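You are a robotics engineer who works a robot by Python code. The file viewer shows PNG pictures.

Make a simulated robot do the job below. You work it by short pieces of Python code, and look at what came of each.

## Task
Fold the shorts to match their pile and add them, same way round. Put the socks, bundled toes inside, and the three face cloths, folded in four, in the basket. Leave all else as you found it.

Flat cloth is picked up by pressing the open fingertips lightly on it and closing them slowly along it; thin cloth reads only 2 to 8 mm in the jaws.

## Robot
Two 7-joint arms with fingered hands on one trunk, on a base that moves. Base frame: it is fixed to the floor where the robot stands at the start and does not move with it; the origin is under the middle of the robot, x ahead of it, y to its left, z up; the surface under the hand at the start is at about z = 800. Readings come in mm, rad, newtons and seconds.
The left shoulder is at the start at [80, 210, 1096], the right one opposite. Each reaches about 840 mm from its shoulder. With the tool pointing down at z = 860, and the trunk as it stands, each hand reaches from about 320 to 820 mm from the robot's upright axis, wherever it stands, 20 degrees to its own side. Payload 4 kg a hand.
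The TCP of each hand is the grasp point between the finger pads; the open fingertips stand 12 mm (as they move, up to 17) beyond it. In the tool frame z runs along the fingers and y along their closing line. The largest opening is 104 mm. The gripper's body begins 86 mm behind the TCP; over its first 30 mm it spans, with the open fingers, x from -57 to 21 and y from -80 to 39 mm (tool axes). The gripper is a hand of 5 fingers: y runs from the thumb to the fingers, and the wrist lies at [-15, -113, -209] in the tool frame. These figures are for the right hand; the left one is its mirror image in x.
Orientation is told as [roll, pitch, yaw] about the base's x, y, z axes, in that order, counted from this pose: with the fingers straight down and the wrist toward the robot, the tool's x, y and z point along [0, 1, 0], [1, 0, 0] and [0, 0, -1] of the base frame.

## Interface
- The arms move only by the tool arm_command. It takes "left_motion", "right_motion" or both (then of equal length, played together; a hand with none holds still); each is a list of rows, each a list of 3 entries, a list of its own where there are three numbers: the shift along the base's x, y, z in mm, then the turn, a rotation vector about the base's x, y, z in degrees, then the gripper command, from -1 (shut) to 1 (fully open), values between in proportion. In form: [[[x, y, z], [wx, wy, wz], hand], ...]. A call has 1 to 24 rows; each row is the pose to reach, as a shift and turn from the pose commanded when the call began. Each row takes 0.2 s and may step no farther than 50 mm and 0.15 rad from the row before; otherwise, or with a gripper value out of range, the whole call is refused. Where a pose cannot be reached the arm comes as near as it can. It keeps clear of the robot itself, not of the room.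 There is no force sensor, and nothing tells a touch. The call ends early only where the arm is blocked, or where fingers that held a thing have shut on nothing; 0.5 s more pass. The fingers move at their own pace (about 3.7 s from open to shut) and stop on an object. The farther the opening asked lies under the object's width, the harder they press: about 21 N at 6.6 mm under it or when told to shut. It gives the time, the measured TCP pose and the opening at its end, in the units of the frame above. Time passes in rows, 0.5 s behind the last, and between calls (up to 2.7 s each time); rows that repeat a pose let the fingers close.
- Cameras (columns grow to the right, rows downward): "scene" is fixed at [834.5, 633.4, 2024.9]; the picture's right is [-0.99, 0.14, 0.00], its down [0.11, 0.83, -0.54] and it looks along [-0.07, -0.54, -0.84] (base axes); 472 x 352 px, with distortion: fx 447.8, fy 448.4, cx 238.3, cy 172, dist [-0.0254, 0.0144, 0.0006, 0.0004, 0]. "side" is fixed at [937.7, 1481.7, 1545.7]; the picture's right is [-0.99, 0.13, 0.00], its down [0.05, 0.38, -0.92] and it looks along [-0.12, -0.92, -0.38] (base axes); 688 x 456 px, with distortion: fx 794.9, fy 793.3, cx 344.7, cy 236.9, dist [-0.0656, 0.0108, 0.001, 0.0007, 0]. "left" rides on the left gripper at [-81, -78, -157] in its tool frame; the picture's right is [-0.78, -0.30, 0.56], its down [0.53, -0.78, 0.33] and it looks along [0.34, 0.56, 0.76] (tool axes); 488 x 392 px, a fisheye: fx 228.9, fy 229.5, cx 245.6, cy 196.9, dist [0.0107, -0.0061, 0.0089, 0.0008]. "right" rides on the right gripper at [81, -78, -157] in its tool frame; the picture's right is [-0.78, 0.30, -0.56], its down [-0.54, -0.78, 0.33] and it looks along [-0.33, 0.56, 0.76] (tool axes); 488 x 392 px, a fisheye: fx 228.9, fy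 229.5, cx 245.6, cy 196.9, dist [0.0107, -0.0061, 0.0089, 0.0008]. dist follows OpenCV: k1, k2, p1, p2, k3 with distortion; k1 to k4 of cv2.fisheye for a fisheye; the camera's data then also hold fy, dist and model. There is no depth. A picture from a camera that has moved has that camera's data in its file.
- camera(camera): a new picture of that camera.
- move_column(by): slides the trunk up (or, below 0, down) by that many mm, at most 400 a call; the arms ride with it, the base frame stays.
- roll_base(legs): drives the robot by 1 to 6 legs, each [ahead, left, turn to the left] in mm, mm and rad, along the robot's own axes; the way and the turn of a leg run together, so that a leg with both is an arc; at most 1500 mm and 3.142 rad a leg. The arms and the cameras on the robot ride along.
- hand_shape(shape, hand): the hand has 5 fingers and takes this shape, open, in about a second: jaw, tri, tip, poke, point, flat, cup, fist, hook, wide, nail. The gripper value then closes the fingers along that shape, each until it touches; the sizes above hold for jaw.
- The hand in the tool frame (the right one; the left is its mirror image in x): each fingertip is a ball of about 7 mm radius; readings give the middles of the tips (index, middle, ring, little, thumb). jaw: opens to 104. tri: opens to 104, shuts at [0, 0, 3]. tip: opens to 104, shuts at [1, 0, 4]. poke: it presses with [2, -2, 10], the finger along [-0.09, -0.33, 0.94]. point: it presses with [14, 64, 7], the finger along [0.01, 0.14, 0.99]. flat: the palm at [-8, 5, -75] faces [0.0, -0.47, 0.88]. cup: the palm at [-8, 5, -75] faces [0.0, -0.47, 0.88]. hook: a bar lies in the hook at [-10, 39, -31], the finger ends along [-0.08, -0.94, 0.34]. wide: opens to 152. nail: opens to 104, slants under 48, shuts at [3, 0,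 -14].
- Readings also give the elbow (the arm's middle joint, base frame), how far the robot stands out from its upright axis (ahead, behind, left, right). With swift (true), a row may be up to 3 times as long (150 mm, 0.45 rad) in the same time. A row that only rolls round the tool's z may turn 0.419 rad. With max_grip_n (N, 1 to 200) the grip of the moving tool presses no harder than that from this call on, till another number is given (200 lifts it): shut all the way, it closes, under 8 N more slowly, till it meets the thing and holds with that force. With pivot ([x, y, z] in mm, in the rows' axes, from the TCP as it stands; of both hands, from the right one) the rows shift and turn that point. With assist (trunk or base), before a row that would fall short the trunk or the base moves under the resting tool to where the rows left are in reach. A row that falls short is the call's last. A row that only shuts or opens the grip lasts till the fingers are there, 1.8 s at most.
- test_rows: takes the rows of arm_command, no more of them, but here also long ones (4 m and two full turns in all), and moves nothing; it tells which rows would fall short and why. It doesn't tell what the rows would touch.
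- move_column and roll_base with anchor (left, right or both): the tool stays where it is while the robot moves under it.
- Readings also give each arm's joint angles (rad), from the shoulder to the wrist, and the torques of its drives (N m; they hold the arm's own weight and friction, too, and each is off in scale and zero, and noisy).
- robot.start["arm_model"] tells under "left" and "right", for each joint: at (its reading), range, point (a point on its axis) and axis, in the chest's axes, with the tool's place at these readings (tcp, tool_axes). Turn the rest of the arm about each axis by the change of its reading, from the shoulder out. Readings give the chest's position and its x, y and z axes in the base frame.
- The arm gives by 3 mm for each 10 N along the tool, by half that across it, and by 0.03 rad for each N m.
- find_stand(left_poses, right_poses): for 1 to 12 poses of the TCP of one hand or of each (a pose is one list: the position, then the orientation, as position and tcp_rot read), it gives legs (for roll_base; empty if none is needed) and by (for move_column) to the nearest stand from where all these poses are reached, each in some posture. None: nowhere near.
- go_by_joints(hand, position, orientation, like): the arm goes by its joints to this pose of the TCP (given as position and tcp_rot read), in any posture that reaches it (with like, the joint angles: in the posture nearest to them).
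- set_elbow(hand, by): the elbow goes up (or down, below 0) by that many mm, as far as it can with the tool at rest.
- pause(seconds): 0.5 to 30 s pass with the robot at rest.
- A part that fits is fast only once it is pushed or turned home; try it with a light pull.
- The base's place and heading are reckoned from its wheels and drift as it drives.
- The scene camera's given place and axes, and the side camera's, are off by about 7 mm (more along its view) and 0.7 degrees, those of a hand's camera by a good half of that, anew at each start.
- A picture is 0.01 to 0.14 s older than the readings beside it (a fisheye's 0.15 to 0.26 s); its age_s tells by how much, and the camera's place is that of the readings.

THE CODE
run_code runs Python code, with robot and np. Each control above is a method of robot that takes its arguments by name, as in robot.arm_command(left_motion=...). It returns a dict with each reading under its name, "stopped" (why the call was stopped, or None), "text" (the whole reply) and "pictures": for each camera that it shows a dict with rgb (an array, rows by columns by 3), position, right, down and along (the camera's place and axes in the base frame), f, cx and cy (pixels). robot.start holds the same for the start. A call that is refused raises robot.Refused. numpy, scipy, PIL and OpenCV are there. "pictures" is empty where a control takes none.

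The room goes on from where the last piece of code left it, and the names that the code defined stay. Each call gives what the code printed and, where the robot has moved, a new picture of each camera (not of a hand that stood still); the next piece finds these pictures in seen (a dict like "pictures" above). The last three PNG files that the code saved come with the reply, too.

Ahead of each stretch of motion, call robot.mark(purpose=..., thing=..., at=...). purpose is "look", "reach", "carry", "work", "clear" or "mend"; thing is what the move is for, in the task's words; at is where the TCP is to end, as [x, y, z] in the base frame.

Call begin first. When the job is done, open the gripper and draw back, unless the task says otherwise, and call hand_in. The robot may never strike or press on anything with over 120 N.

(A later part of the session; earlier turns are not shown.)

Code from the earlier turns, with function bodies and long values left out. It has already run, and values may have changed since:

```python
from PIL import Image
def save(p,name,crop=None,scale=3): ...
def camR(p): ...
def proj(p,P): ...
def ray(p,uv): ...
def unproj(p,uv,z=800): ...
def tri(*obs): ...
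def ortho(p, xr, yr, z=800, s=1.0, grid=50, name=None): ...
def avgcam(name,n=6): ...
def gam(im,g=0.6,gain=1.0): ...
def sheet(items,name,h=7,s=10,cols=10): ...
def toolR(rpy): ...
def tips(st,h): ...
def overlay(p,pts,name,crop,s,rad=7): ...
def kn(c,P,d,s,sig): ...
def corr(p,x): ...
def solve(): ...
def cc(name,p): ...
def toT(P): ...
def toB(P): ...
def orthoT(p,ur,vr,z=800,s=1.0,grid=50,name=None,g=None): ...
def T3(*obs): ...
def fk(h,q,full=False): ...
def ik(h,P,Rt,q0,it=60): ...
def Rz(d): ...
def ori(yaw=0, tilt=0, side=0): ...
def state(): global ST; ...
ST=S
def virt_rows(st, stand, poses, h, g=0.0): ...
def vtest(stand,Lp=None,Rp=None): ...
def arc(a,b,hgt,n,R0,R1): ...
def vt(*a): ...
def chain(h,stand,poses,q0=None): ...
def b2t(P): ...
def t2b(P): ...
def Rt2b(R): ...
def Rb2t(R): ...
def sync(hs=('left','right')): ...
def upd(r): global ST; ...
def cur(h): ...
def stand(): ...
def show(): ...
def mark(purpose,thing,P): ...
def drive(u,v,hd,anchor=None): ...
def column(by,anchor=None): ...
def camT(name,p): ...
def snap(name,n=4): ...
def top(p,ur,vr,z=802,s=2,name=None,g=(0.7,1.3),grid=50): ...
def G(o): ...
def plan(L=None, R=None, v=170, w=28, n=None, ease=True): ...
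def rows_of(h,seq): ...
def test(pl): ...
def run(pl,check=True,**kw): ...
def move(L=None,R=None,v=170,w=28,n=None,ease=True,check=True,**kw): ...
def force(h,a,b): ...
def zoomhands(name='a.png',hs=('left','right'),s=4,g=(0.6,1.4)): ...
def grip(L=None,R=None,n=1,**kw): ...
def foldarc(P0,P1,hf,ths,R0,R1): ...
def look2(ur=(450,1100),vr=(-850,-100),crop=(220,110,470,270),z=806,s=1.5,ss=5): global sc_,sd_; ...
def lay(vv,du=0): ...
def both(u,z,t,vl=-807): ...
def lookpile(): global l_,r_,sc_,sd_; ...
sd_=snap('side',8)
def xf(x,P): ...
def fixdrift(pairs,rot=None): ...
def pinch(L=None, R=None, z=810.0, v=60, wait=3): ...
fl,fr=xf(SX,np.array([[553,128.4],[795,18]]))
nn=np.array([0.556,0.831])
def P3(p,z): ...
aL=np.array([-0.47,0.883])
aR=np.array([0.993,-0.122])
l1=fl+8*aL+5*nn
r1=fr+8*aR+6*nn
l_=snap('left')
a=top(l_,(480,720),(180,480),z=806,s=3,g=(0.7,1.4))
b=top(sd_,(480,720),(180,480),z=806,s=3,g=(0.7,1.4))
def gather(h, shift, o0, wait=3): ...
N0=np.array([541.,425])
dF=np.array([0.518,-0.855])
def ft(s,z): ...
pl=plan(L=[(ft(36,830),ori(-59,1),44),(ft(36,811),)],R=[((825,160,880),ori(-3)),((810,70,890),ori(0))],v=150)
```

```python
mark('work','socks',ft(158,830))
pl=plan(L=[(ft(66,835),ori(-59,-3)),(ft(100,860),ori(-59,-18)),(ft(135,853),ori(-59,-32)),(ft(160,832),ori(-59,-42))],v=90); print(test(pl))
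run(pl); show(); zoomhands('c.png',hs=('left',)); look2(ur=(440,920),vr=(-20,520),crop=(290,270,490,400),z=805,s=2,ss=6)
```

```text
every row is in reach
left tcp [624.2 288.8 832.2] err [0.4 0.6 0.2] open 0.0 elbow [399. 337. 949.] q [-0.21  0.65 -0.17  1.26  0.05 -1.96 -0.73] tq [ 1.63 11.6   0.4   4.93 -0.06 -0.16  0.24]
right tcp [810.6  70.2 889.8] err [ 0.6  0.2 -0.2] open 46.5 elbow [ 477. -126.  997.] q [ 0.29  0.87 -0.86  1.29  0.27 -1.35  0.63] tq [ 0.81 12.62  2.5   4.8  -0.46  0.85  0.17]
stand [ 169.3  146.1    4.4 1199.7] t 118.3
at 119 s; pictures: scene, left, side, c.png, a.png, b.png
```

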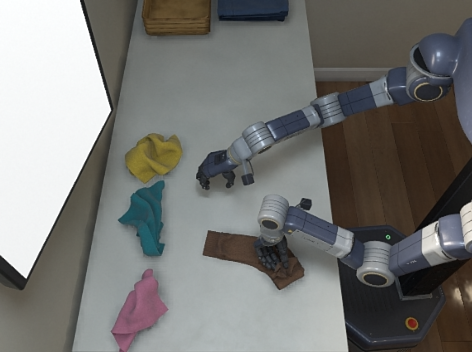

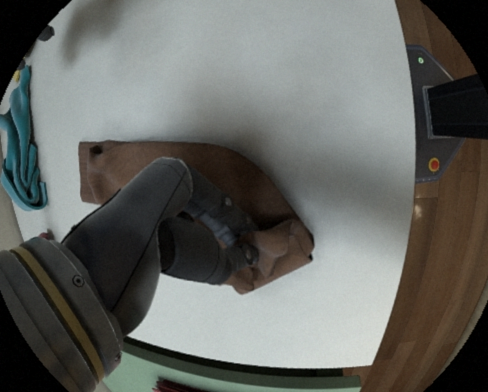

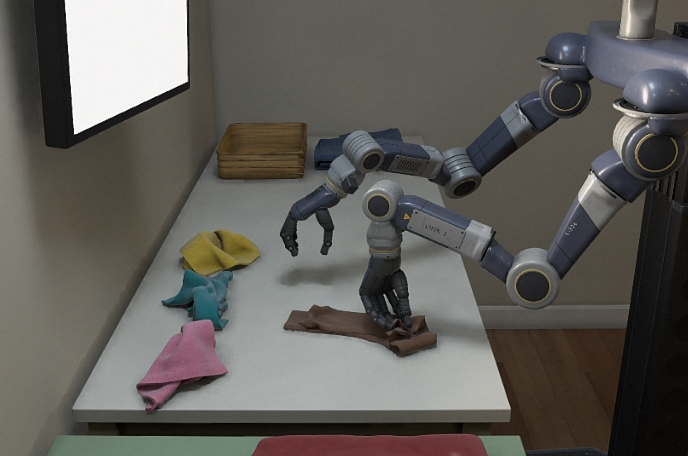

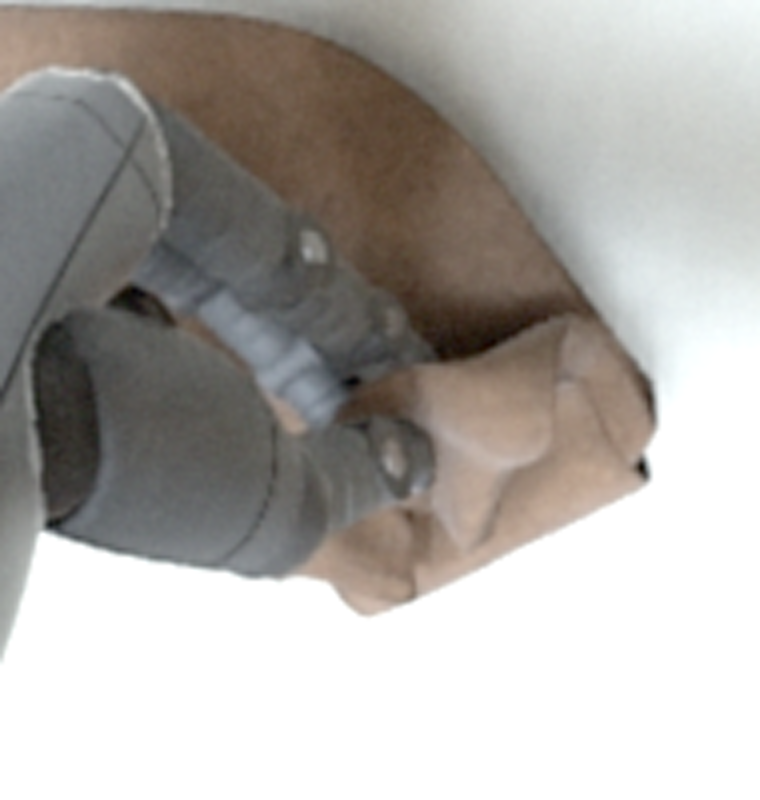

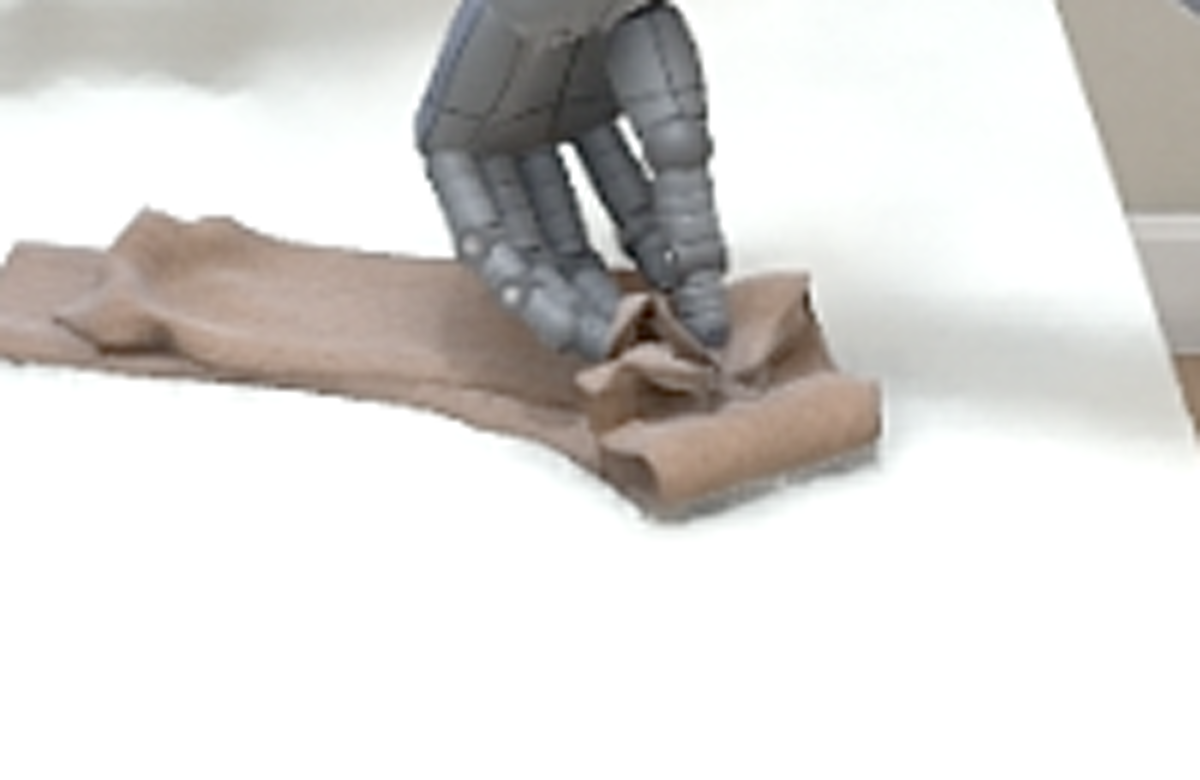

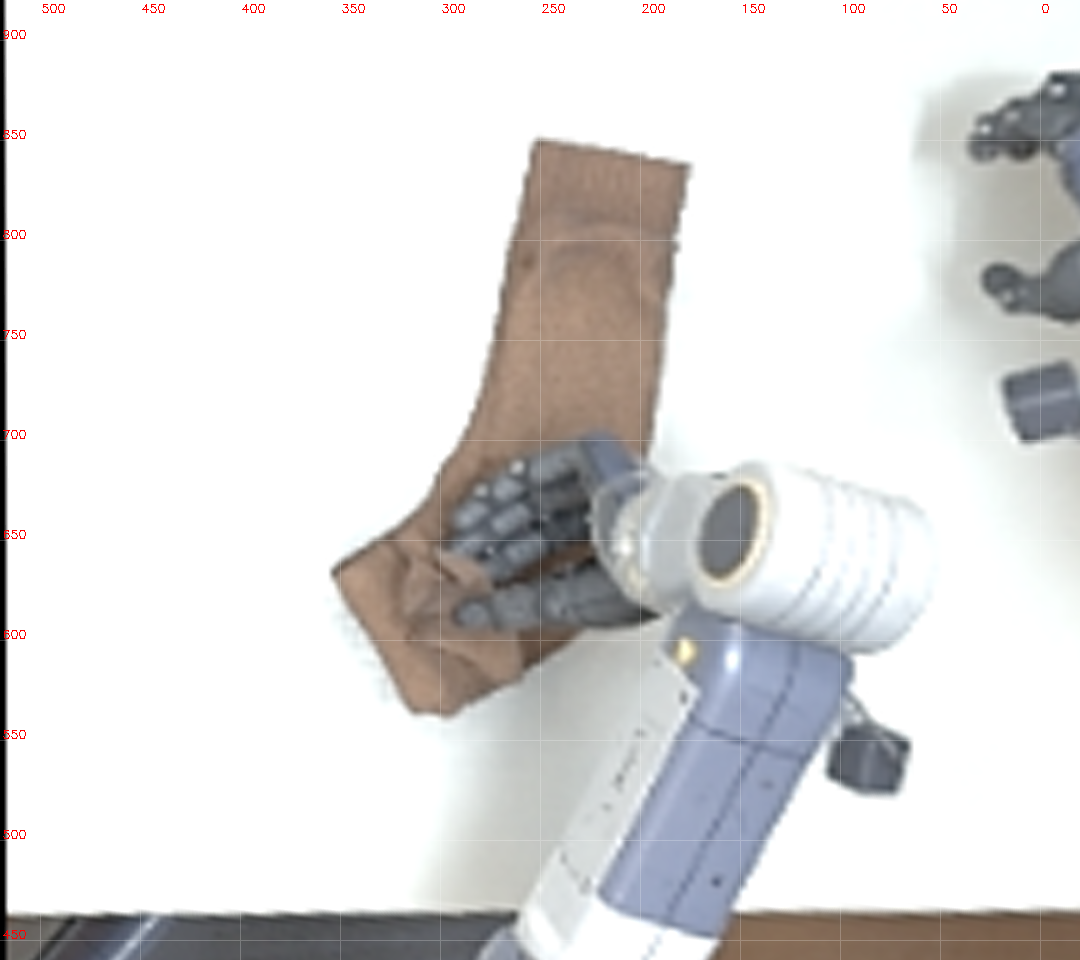

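```python
def release(h,shift,o,n=5):
    P,Rm=cur(h); return [(P+np.array(shift)*(i/n),Rm,G(o)) for i in range(1,n+1)]
mark('reach','socks',ft(122,816))
run({'left':release('left',np.r_[8*dF,7],28,6)},check=False)
pl=plan(L=[(ft(182,862),ori(-59,-36),34),(ft(150,880),ori(-59,-10),44),(ft(122,865),ori(-59,15),44)],v=120,w=36); print(test(pl))
run(pl); show(); zoomhands('c.png',hs=('left',)); look2(ur=(440,920),vr=(-20,520),crop=(290,270,490,400),z=805,s=2,ss=6)
```

```text
every row is in reach
left tcp [604.6 321.5 864.7] err [ 0.4  0.8 -0.3] open 43.2 elbow [287. 356. 904.] q [ 0.03  0.24  0.31  1.74  0.84 -1.73 -1.19] tq [1.85 7.18 0.02 5.25 1.01 0.34 0.27]
right tcp [810.4  70.6 889.9] err [ 0.4  0.6 -0.1] open 46.5 elbow [ 478. -126.  996.] q [ 0.29  0.87 -0.86  1.29  0.27 -1.35  0.63] tq [ 0.42 12.67  2.81  4.39 -0.42  0.84  0.16]
stand [ 169.3  146.1    4.4 1199.4] t 122.4
at 122 s; pictures: scene, left, side, c.png, a.png, b.png
```

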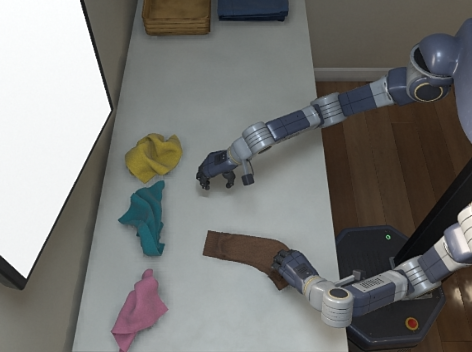

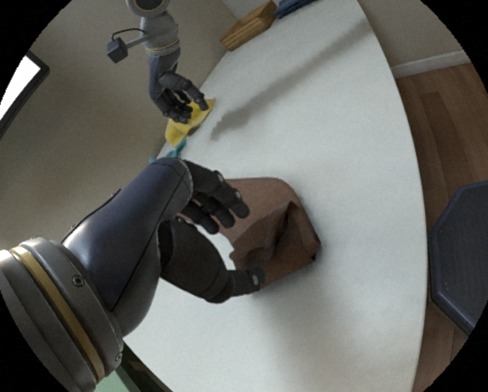

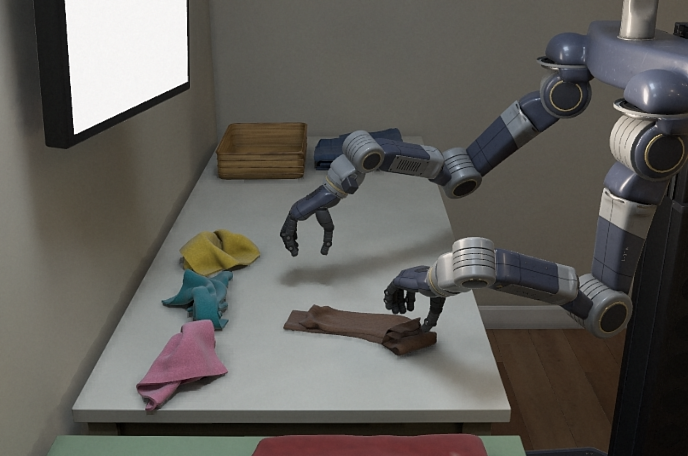

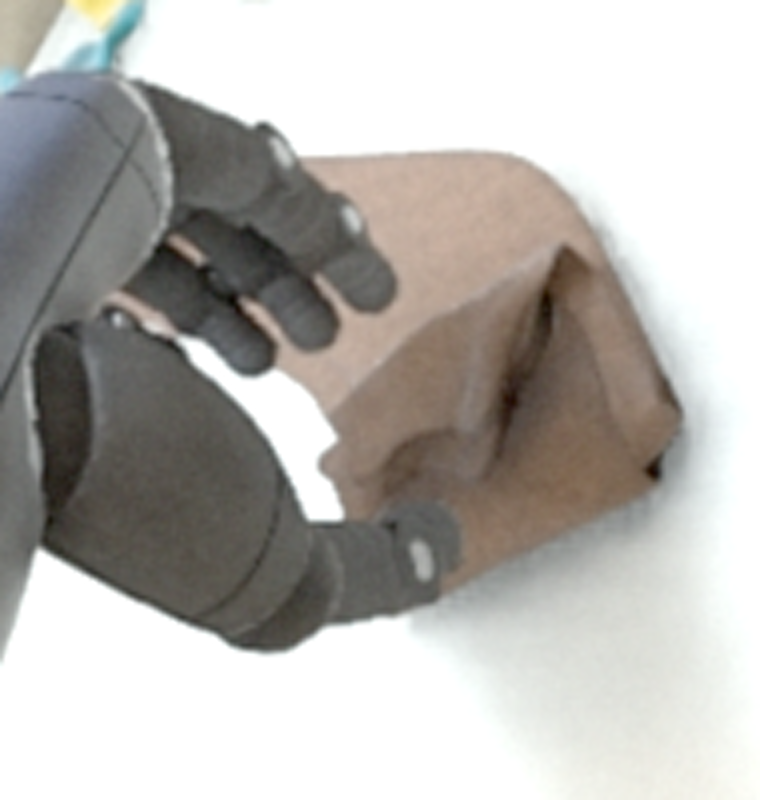

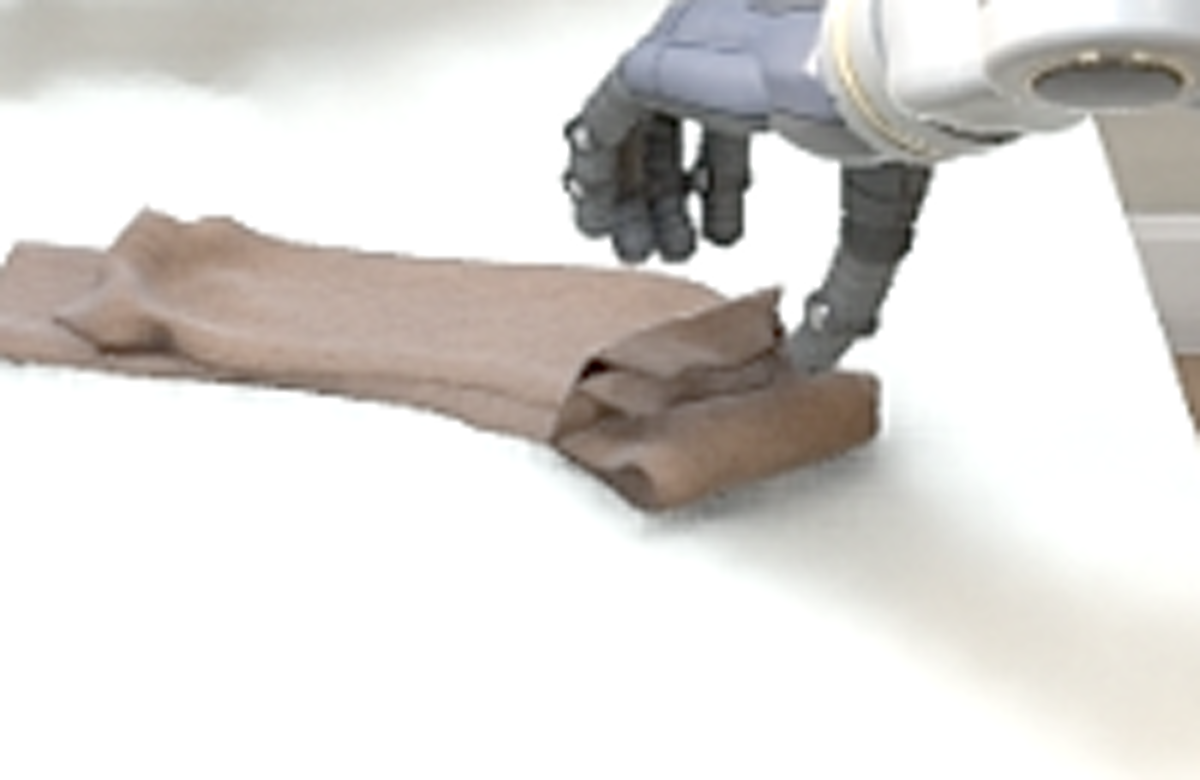

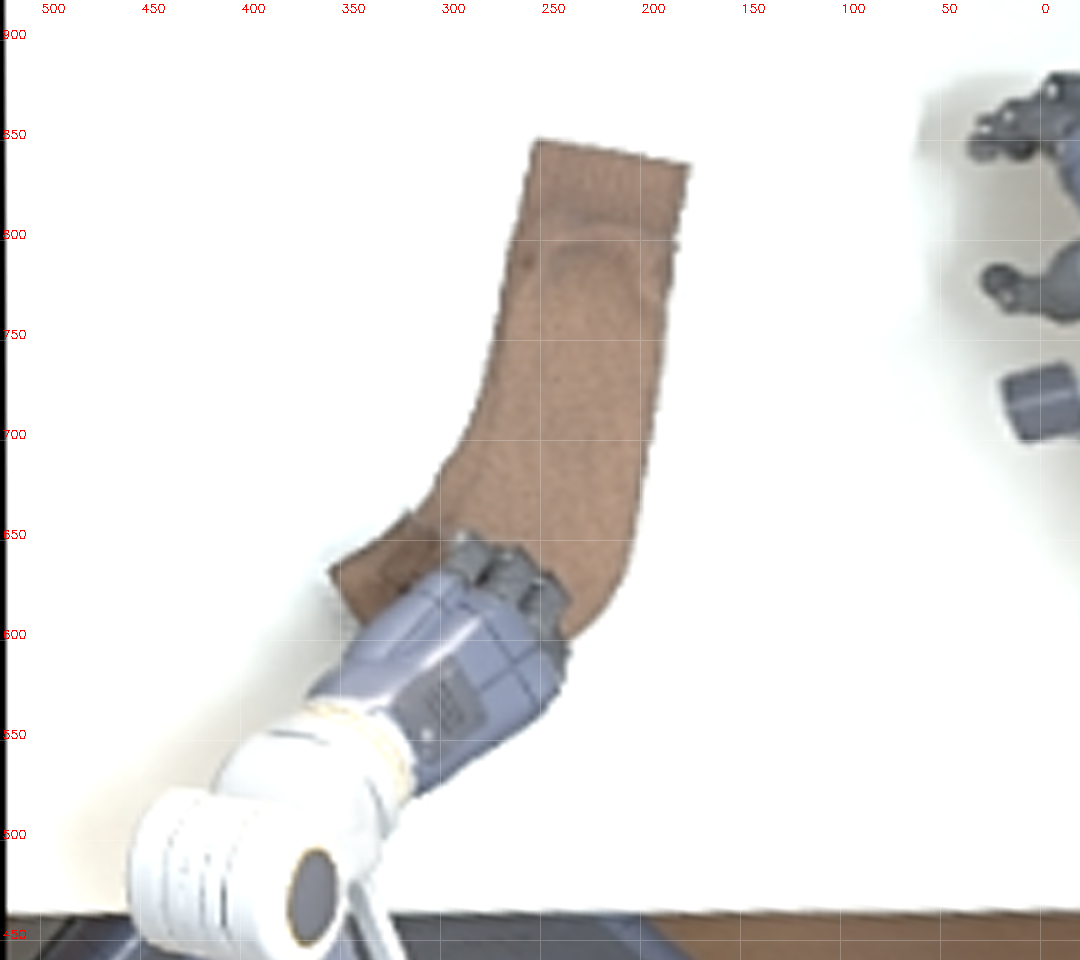

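```python
mark('work','socks',ft(120,815))
pl=plan(L=[(ft(119,835),ori(-59,12)),(ft(120,814.5),)],v=70); run(pl); show()
run({'left':gather('left',np.r_[15*dF,0],44,wait=2)},check=False); show(); print(ST['left_fingertips'])
zoomhands('c.png',hs=('left',)); look2(ur=(440,920),vr=(-20,520),crop=(290,270,490,400),z=805,s=2,ss=6)
```

```text
left tcp [603.3 323.9 818.1] err [0.1 1.5 3.6] open 43.6 elbow [272. 354. 901.] q [ 0.02  0.19  0.29  1.65  0.79 -1.63 -1.28] tq [ 1.06  4.5  -0.65  2.35 -0.19  0.06  0.26]
right tcp [809.8  70.5 890.1] err [-0.2  0.5  0.1] open 46.5 elbow [ 478. -125.  997.] q [ 0.29  0.87 -0.86  1.28  0.27 -1.35  0.63] tq [ 0.05 12.94  2.58  4.67 -0.4   0.95  0.11]
stand [ 169.3  146.1    4.4 1199.6] t 123.9
left tcp [612.5 309.3 819.2] err [ 1.5 -0.2  4.7] open 0.7 elbow [275. 353. 902.] q [-0.01  0.2   0.27  1.64  0.79 -1.59 -1.25] tq [ 1.68  3.15  0.11  2.13 -0.88 -0.23  0.19]
right tcp [810.2  70.  890.1] err [0.2 0.  0.1] open 46.5 elbow [ 478. -126.  997.] q [ 0.29  0.87 -0.86  1.28  0.27 -1.35  0.63] tq [ 0.52 12.31  2.69  4.38 -0.42  0.82  0.15]
stand [ 169.3  146.1    4.4 1199.4] t 126.8
[[-5.3, 14.0, 4.9], [12.1, 11.2, 4.0], [27.8, 3.8, -0.3], [42.4, 4.7, -11.8], [-0.3, -8.3, 3.8]]
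at 128 s; pictures: scene, left, side, c.png, a.png, b.png
```

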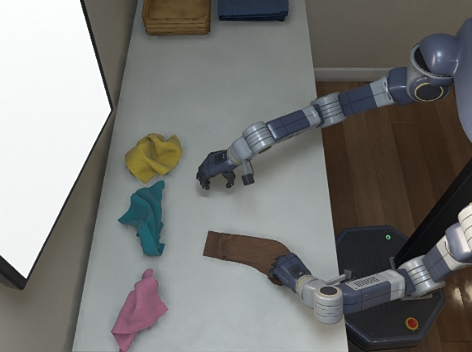

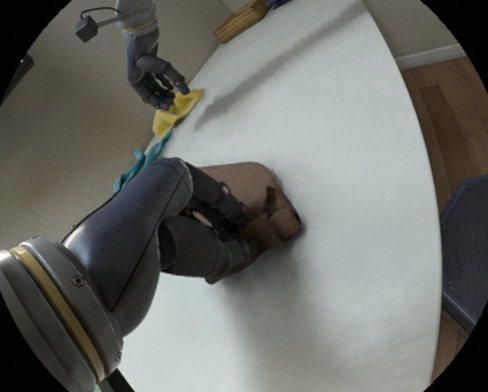

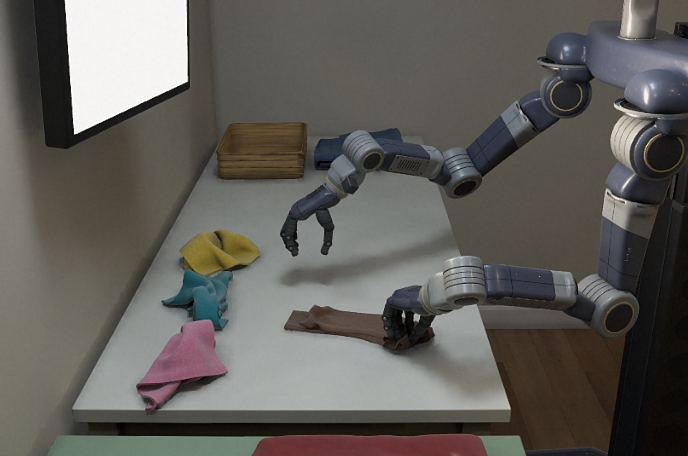

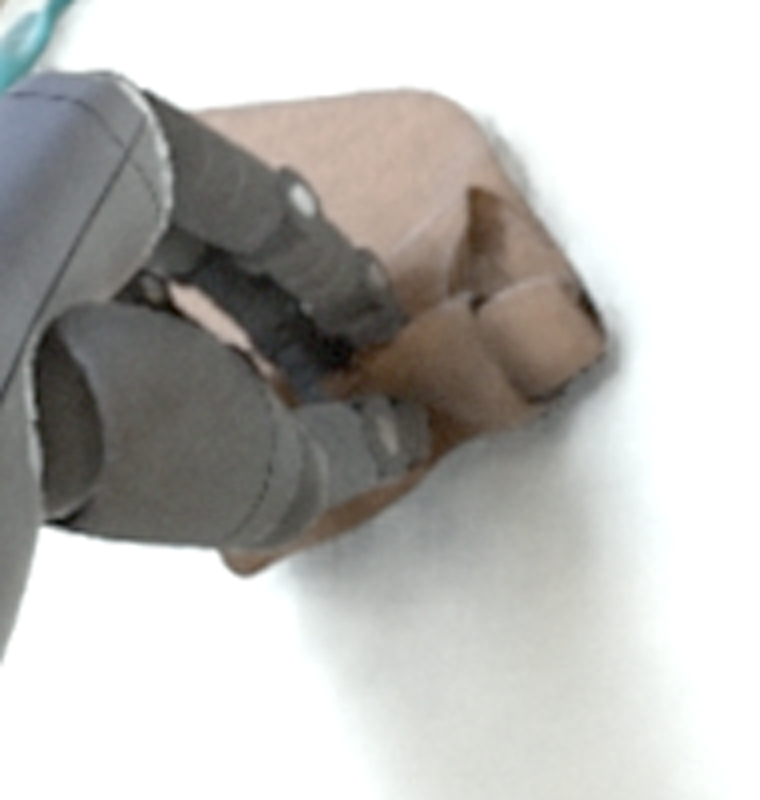

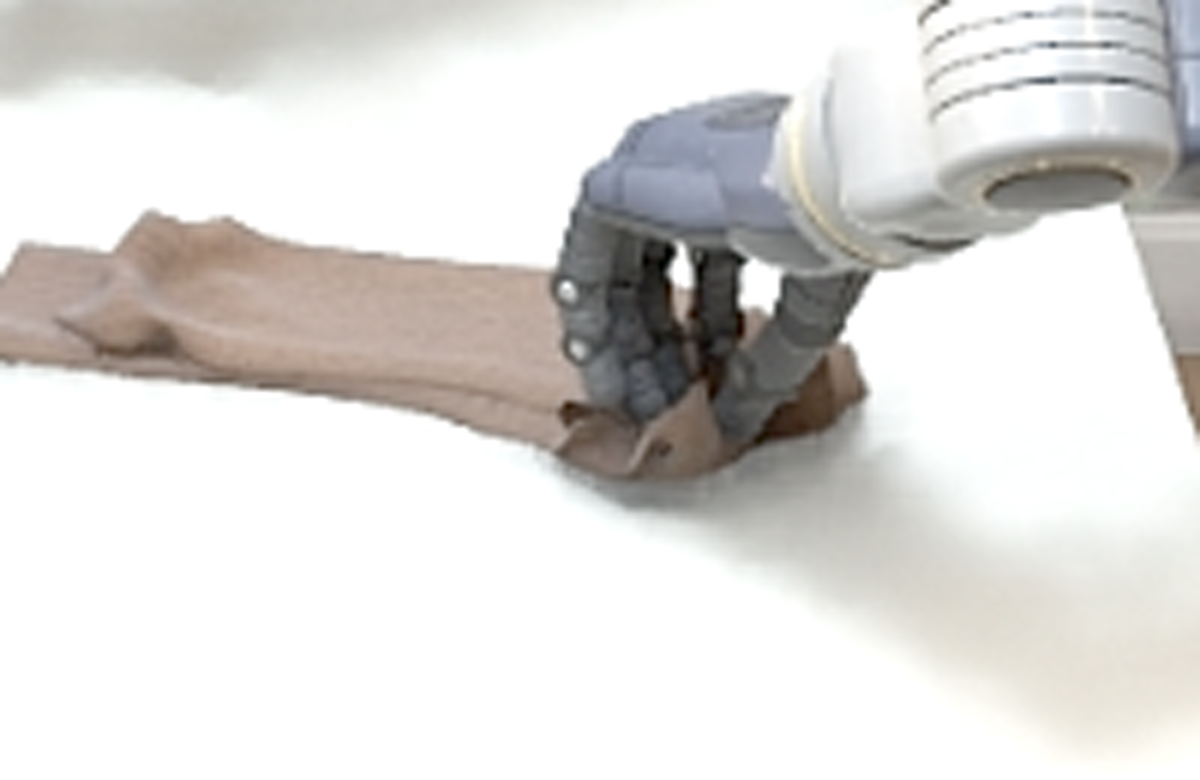

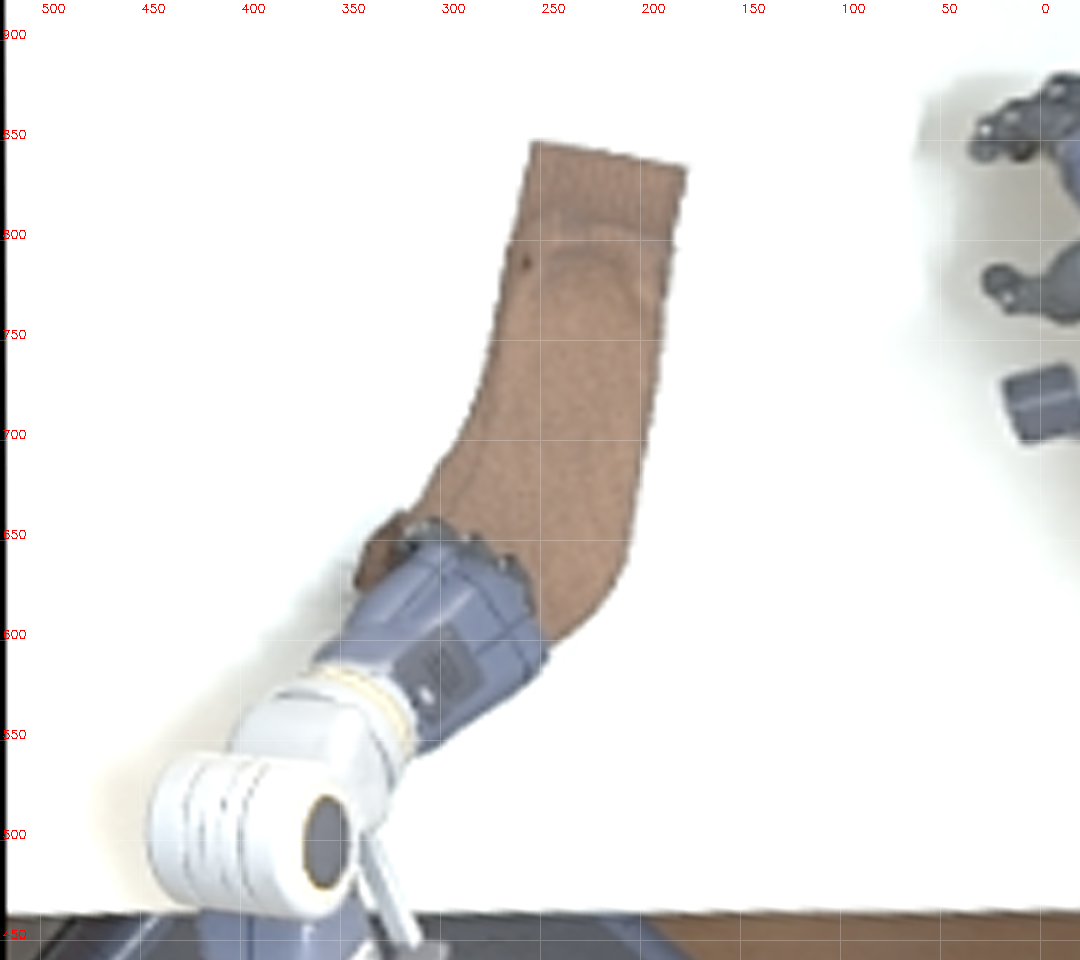

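```python
mark('work','socks',(700,247,840))
pl=plan(L=[((617,300,845),ori(-55,5)),((642,268,874),ori(-38,-14)),((676,252,865),ori(-20,-32)),((700,247,842),ori(-13,-44))],v=90); print(test(pl))
run(pl); show(); zoomhands('c.png',hs=('left',)); look2(ur=(440,920),vr=(-20,520),crop=(270,260,470,390),z=805,s=2,ss=6)
```

```text
every row is in reach
left tcp [701.  247.3 841.8] err [ 1.   0.3 -0.2] open 0.7 elbow [ 472.  303. 1024.] q [-0.29  1.01  0.05  0.66 -0.04 -1.79 -0.04] tq [ 1.13 14.96 -0.19  5.11 -0.03 -0.12  0.36]
right tcp [810.5  70.2 889.8] err [ 0.5  0.2 -0.2] open 46.5 elbow [ 477. -126.  996.] q [ 0.3   0.87 -0.86  1.29  0.27 -1.35  0.63] tq [ 0.33 12.56  2.88  4.93 -0.41  0.81  0.12]
stand [ 169.3  146.1    4.4 1199.4] t 131.1
at 131 s; pictures: scene, left, side, c.png, a.png, b.png
```

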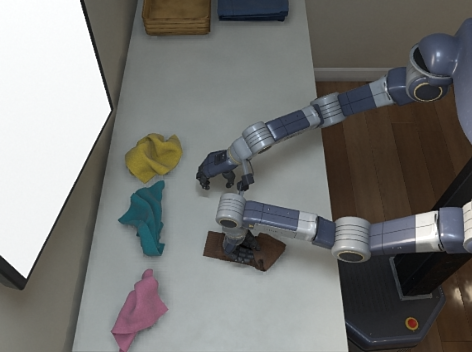

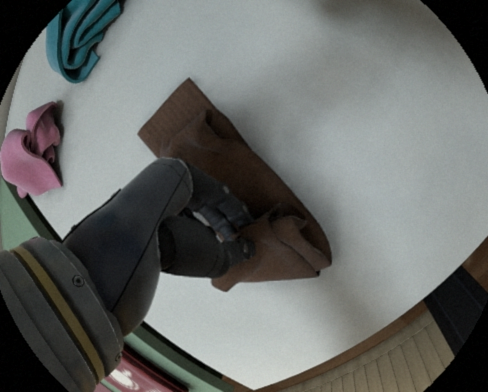

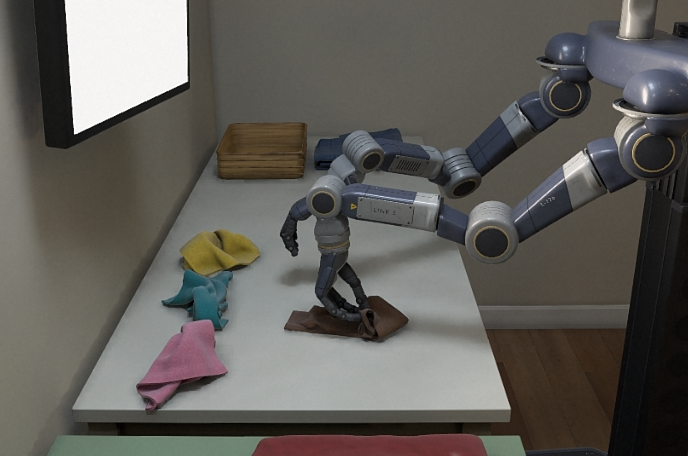

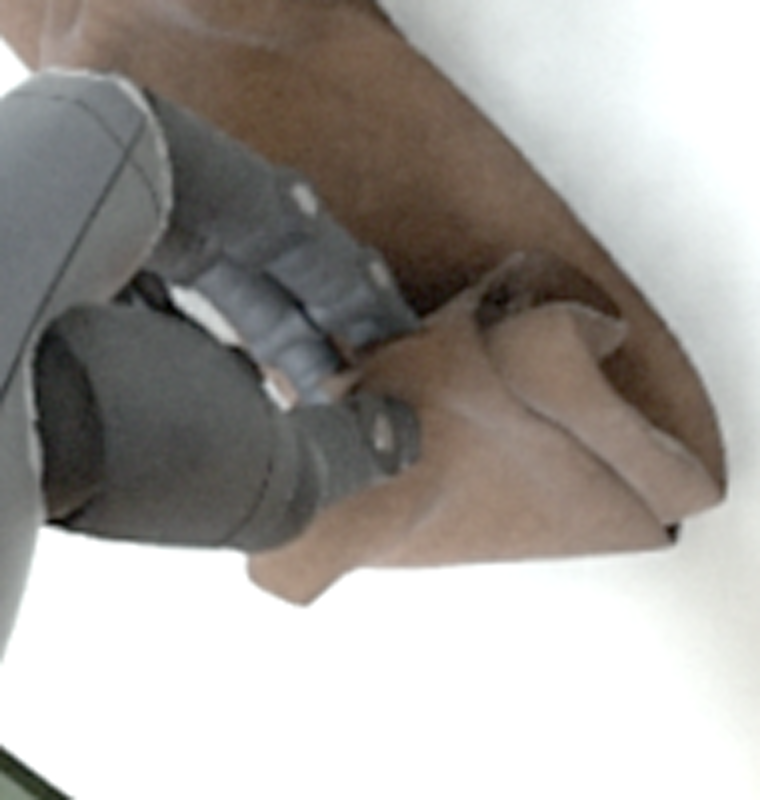

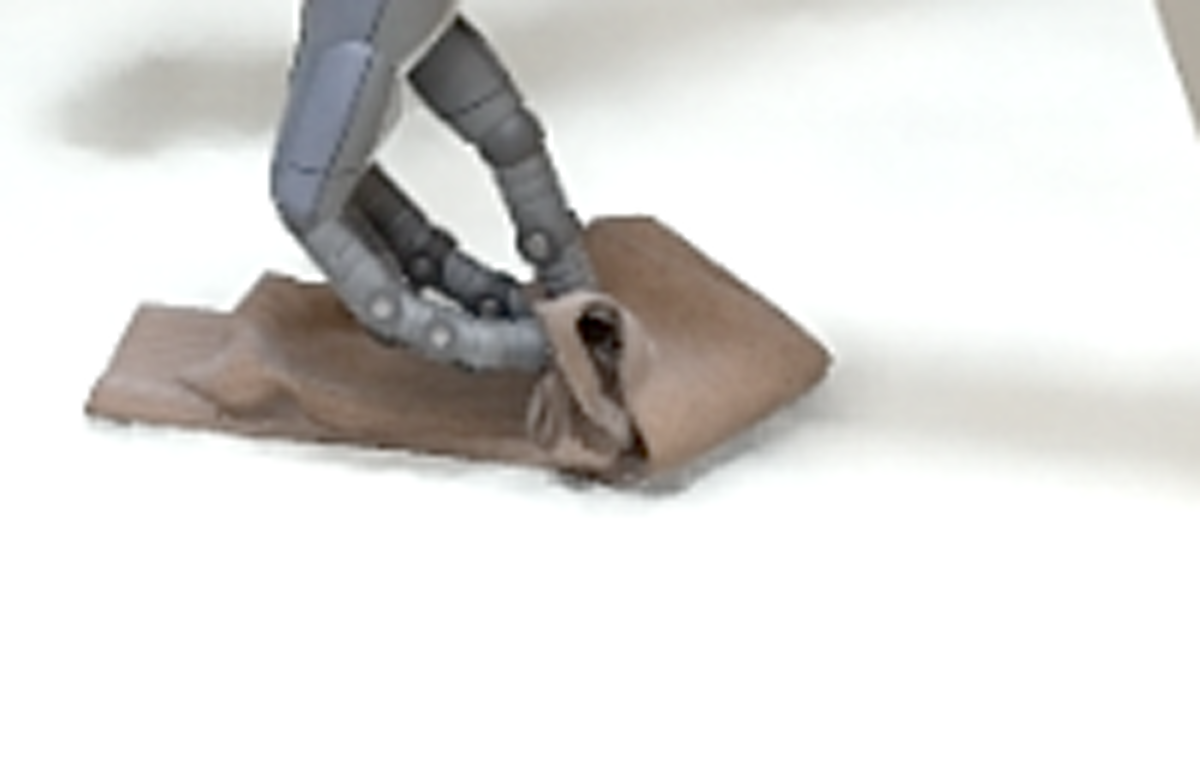

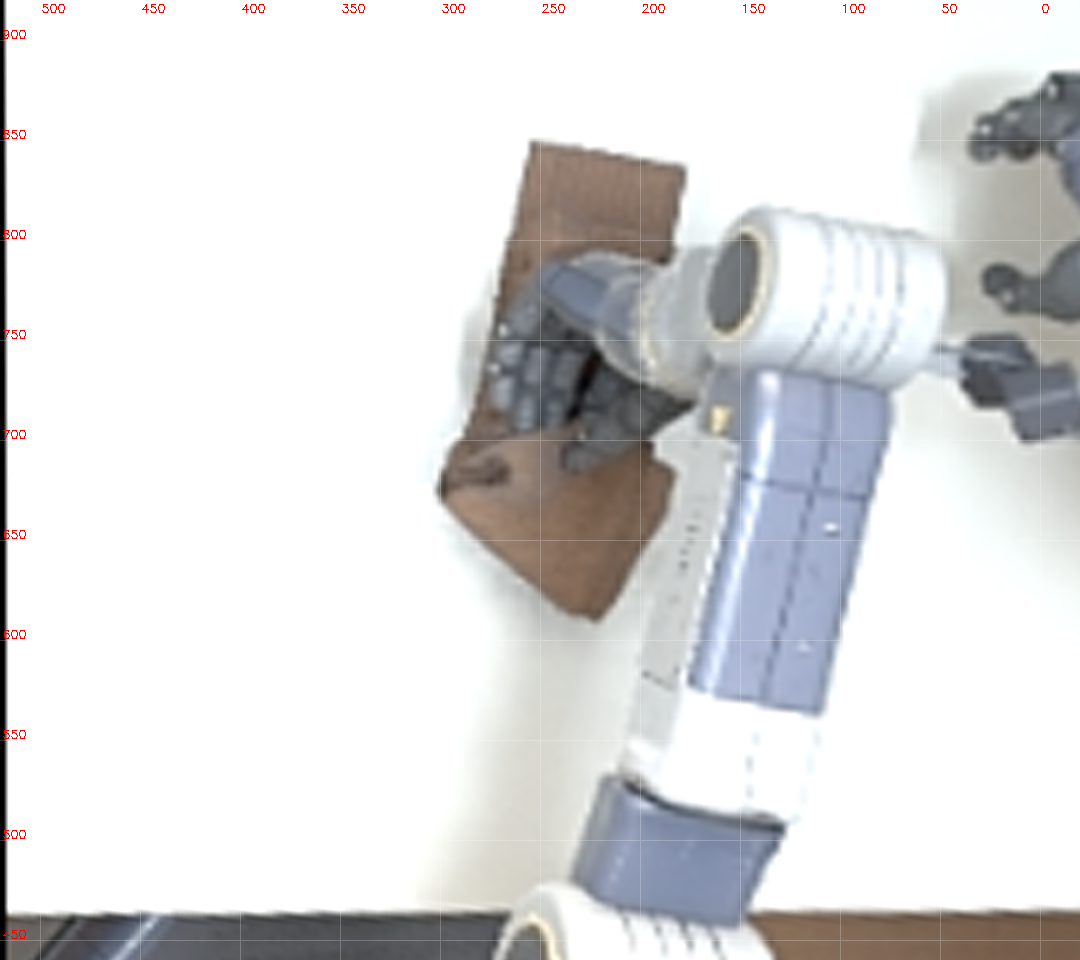

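```python
pl=plan(L=[((715,243,833),)],v=60); run(pl)
mark('clear','socks',(700,400,930))
run({'left':release('left',(12,-2,5),24,6)},check=False)
pl=plan(L=[((748,237,852),ori(-13,-40),30),((752,260,900),ori(-13,-25),40),((690,400,935),ori(-20,0),50),((670,430,935),ori(-20,5),50)],
        R=[(None,),((812,74,890),),((812,130,888),ori(-6,1),50),((808,218,860),ori(-11,1),50)],v=170,w=36); print(test(pl))
run(pl); show(); zoomhands('c.png',hs=('right',)); look2(ur=(540,920),vr=(80,420),crop=(270,260,470,390),z=805,s=2.5,ss=6)
```

```text
every row is in reach
left tcp [669.7 430.7 934.8] err [-0.3  0.7 -0.2] open 48.5 elbow [362. 374. 930.] q [ 0.1   0.51  0.28  1.77  0.38 -1.72 -0.65] tq [ 1.3   9.39 -0.52  4.87  0.48  0.68  0.33]
right tcp [808.8 219.  859.7] err [ 0.8  1.  -0.3] open 48.8 elbow [ 508.  -11. 1031.] q [-0.19  1.01 -0.85  0.86  0.1  -1.33  1.11] tq [ 0.79 15.01  1.49  4.43 -0.74  0.51  0.1 ]
stand [ 169.3  146.1    4.4 1200.6] t 138.2
at 138 s; pictures: scene, right, left, side, c.png, a.png, b.png
```

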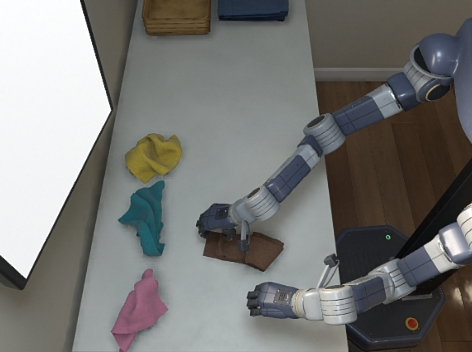

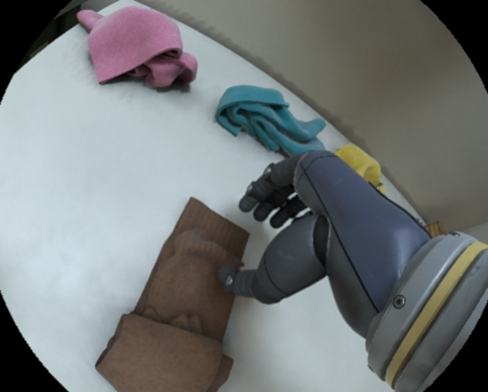

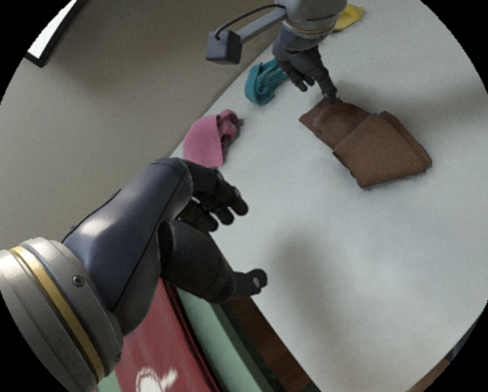

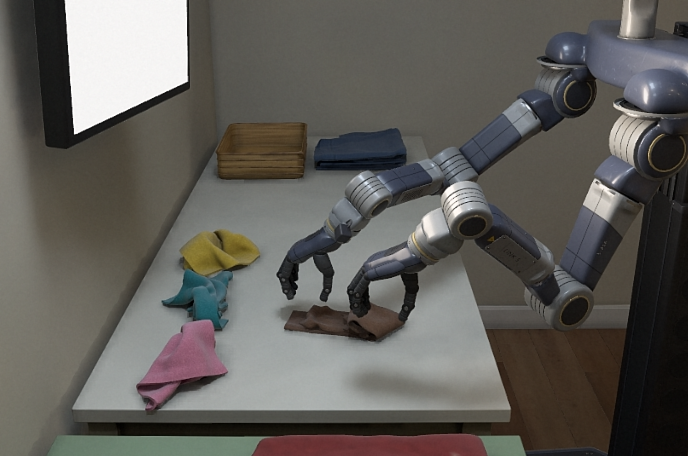

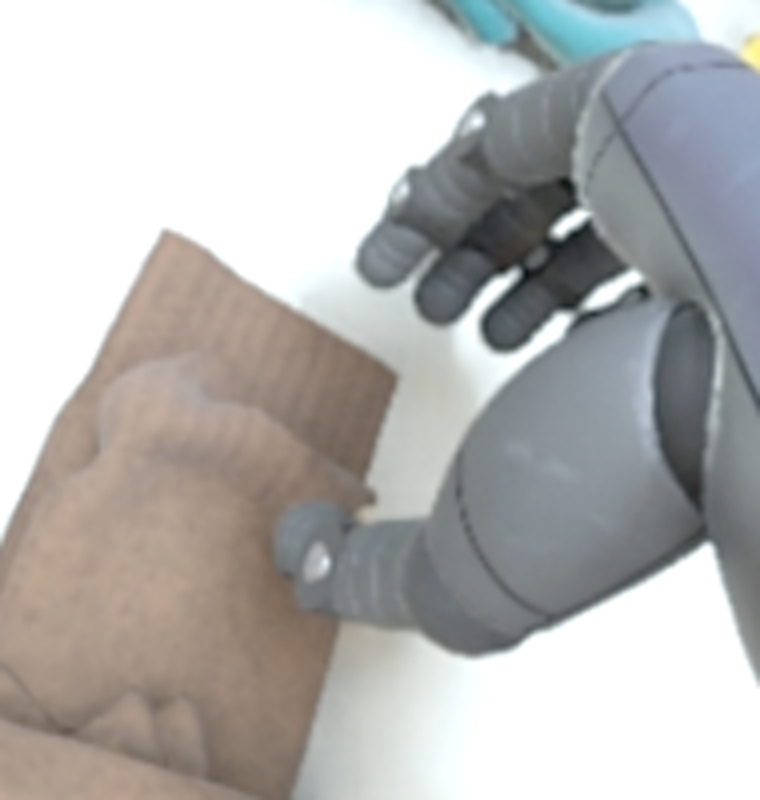

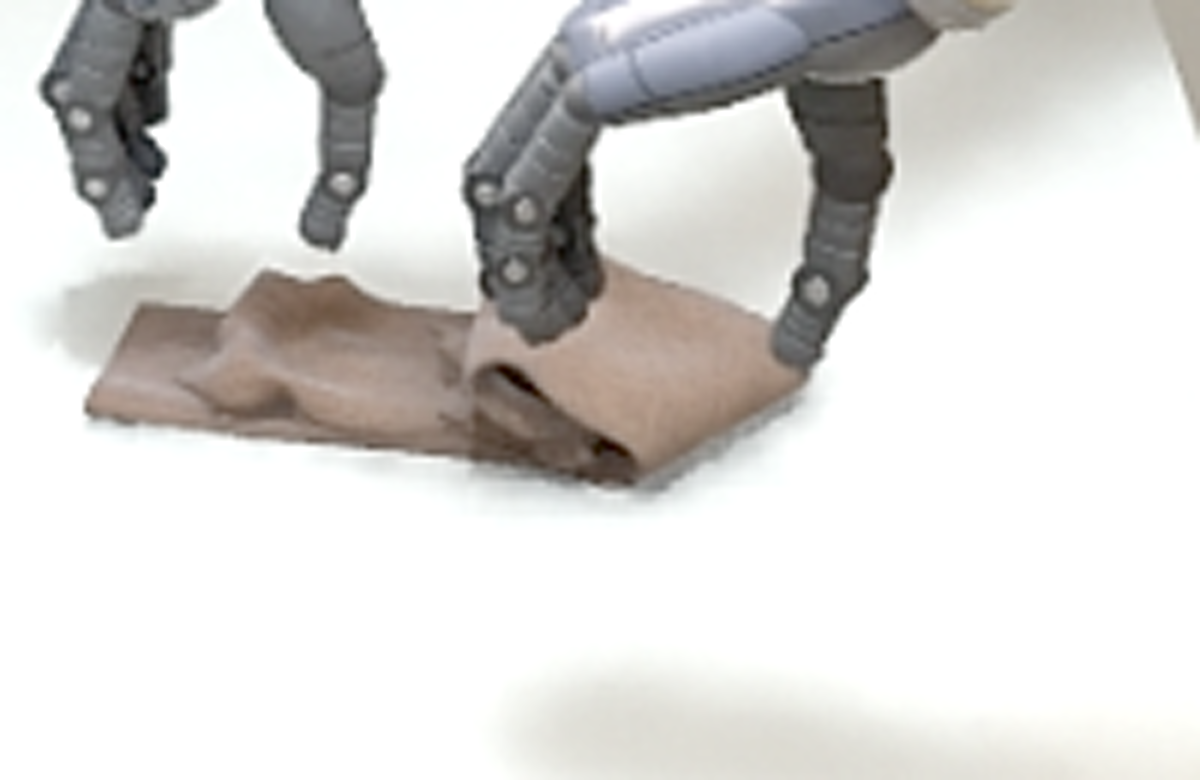

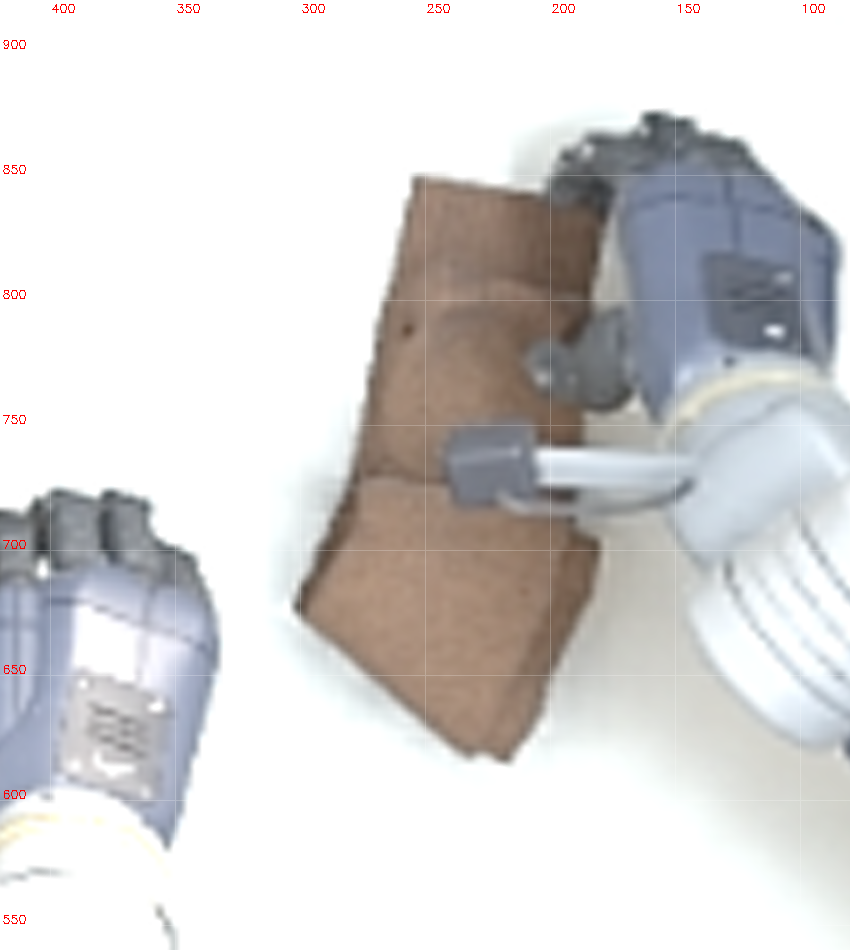

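```python
dH=np.array([0.866,-0.5,0])
mark('reach','socks',(661,258,815))
pl=plan(L=[((640,470,960),ori(-12,5)),((610,500,985),ori(-5,8)),(None,),(None,)],
        R=[((770,226,875),ori(-16,4),46),((685,252,872),ori(-28,10),44),((660,258,840),ori(-30,12)),((661,258,815),)],v=150); print(test(pl))
run(pl); show()
mark('work','socks',(795,226,840))
run({'right':gather('right',15*dH,44,wait=2)},check=False); show(); print(ST['right_fingertips'])
zoomhands('c.png',hs=('right',)); look2(ur=(540,920),vr=(80,420),crop=(270,260,470,390),z=805,s=2.5,ss=6)
```

```text
every row is in reach
left tcp [609.6 500.4 984.7] err [-0.4  0.4 -0.3] open 48.5 elbow [364. 387. 931.] q [ 0.21  0.52  0.41  2.    0.35 -1.87 -0.58] tq [ 1.11  9.41 -0.64  3.27  0.4   0.85  0.26]
right tcp [661.2 259.6 818.4] err [0.2 1.6 3.4] open 43.9 elbow [456.  30. 987.] q [-0.45  0.81 -0.98  1.03 -0.19 -1.77  1.76] tq [1.21 9.3  1.46 2.35 0.05 0.38 0.05]
stand [ 169.2  146.1    4.4 1200.3] t 140.6
left tcp [609.5 500.2 985. ] err [-0.5  0.2  0. ] open 48.5 elbow [364. 387. 931.] q [ 0.21  0.52  0.41  2.    0.35 -1.87 -0.58] tq [ 1.38  9.2  -0.54  3.24  0.5   0.82  0.27]
right tcp [674.1 252.3 819. ] err [0.1 1.8 4. ] open 5.6 elbow [459.  24. 987.] q [-0.42  0.82 -0.98  1.02 -0.2  -1.74  1.74] tq [0.99 8.3  1.42 1.84 0.21 0.4  0.03]
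stand [ 169.2  146.1    4.4 1200.2] t 143.7
[[7.0, 10.3, 3.3], [-10.9, 9.2, 3.0], [-27.9, 5.9, 0.1], [-42.6, 4.5, -13.2], [1.1, -8.3, 1.6]]
at 144 s; pictures: scene, right, left, side, c.png, a.png, b.png
```

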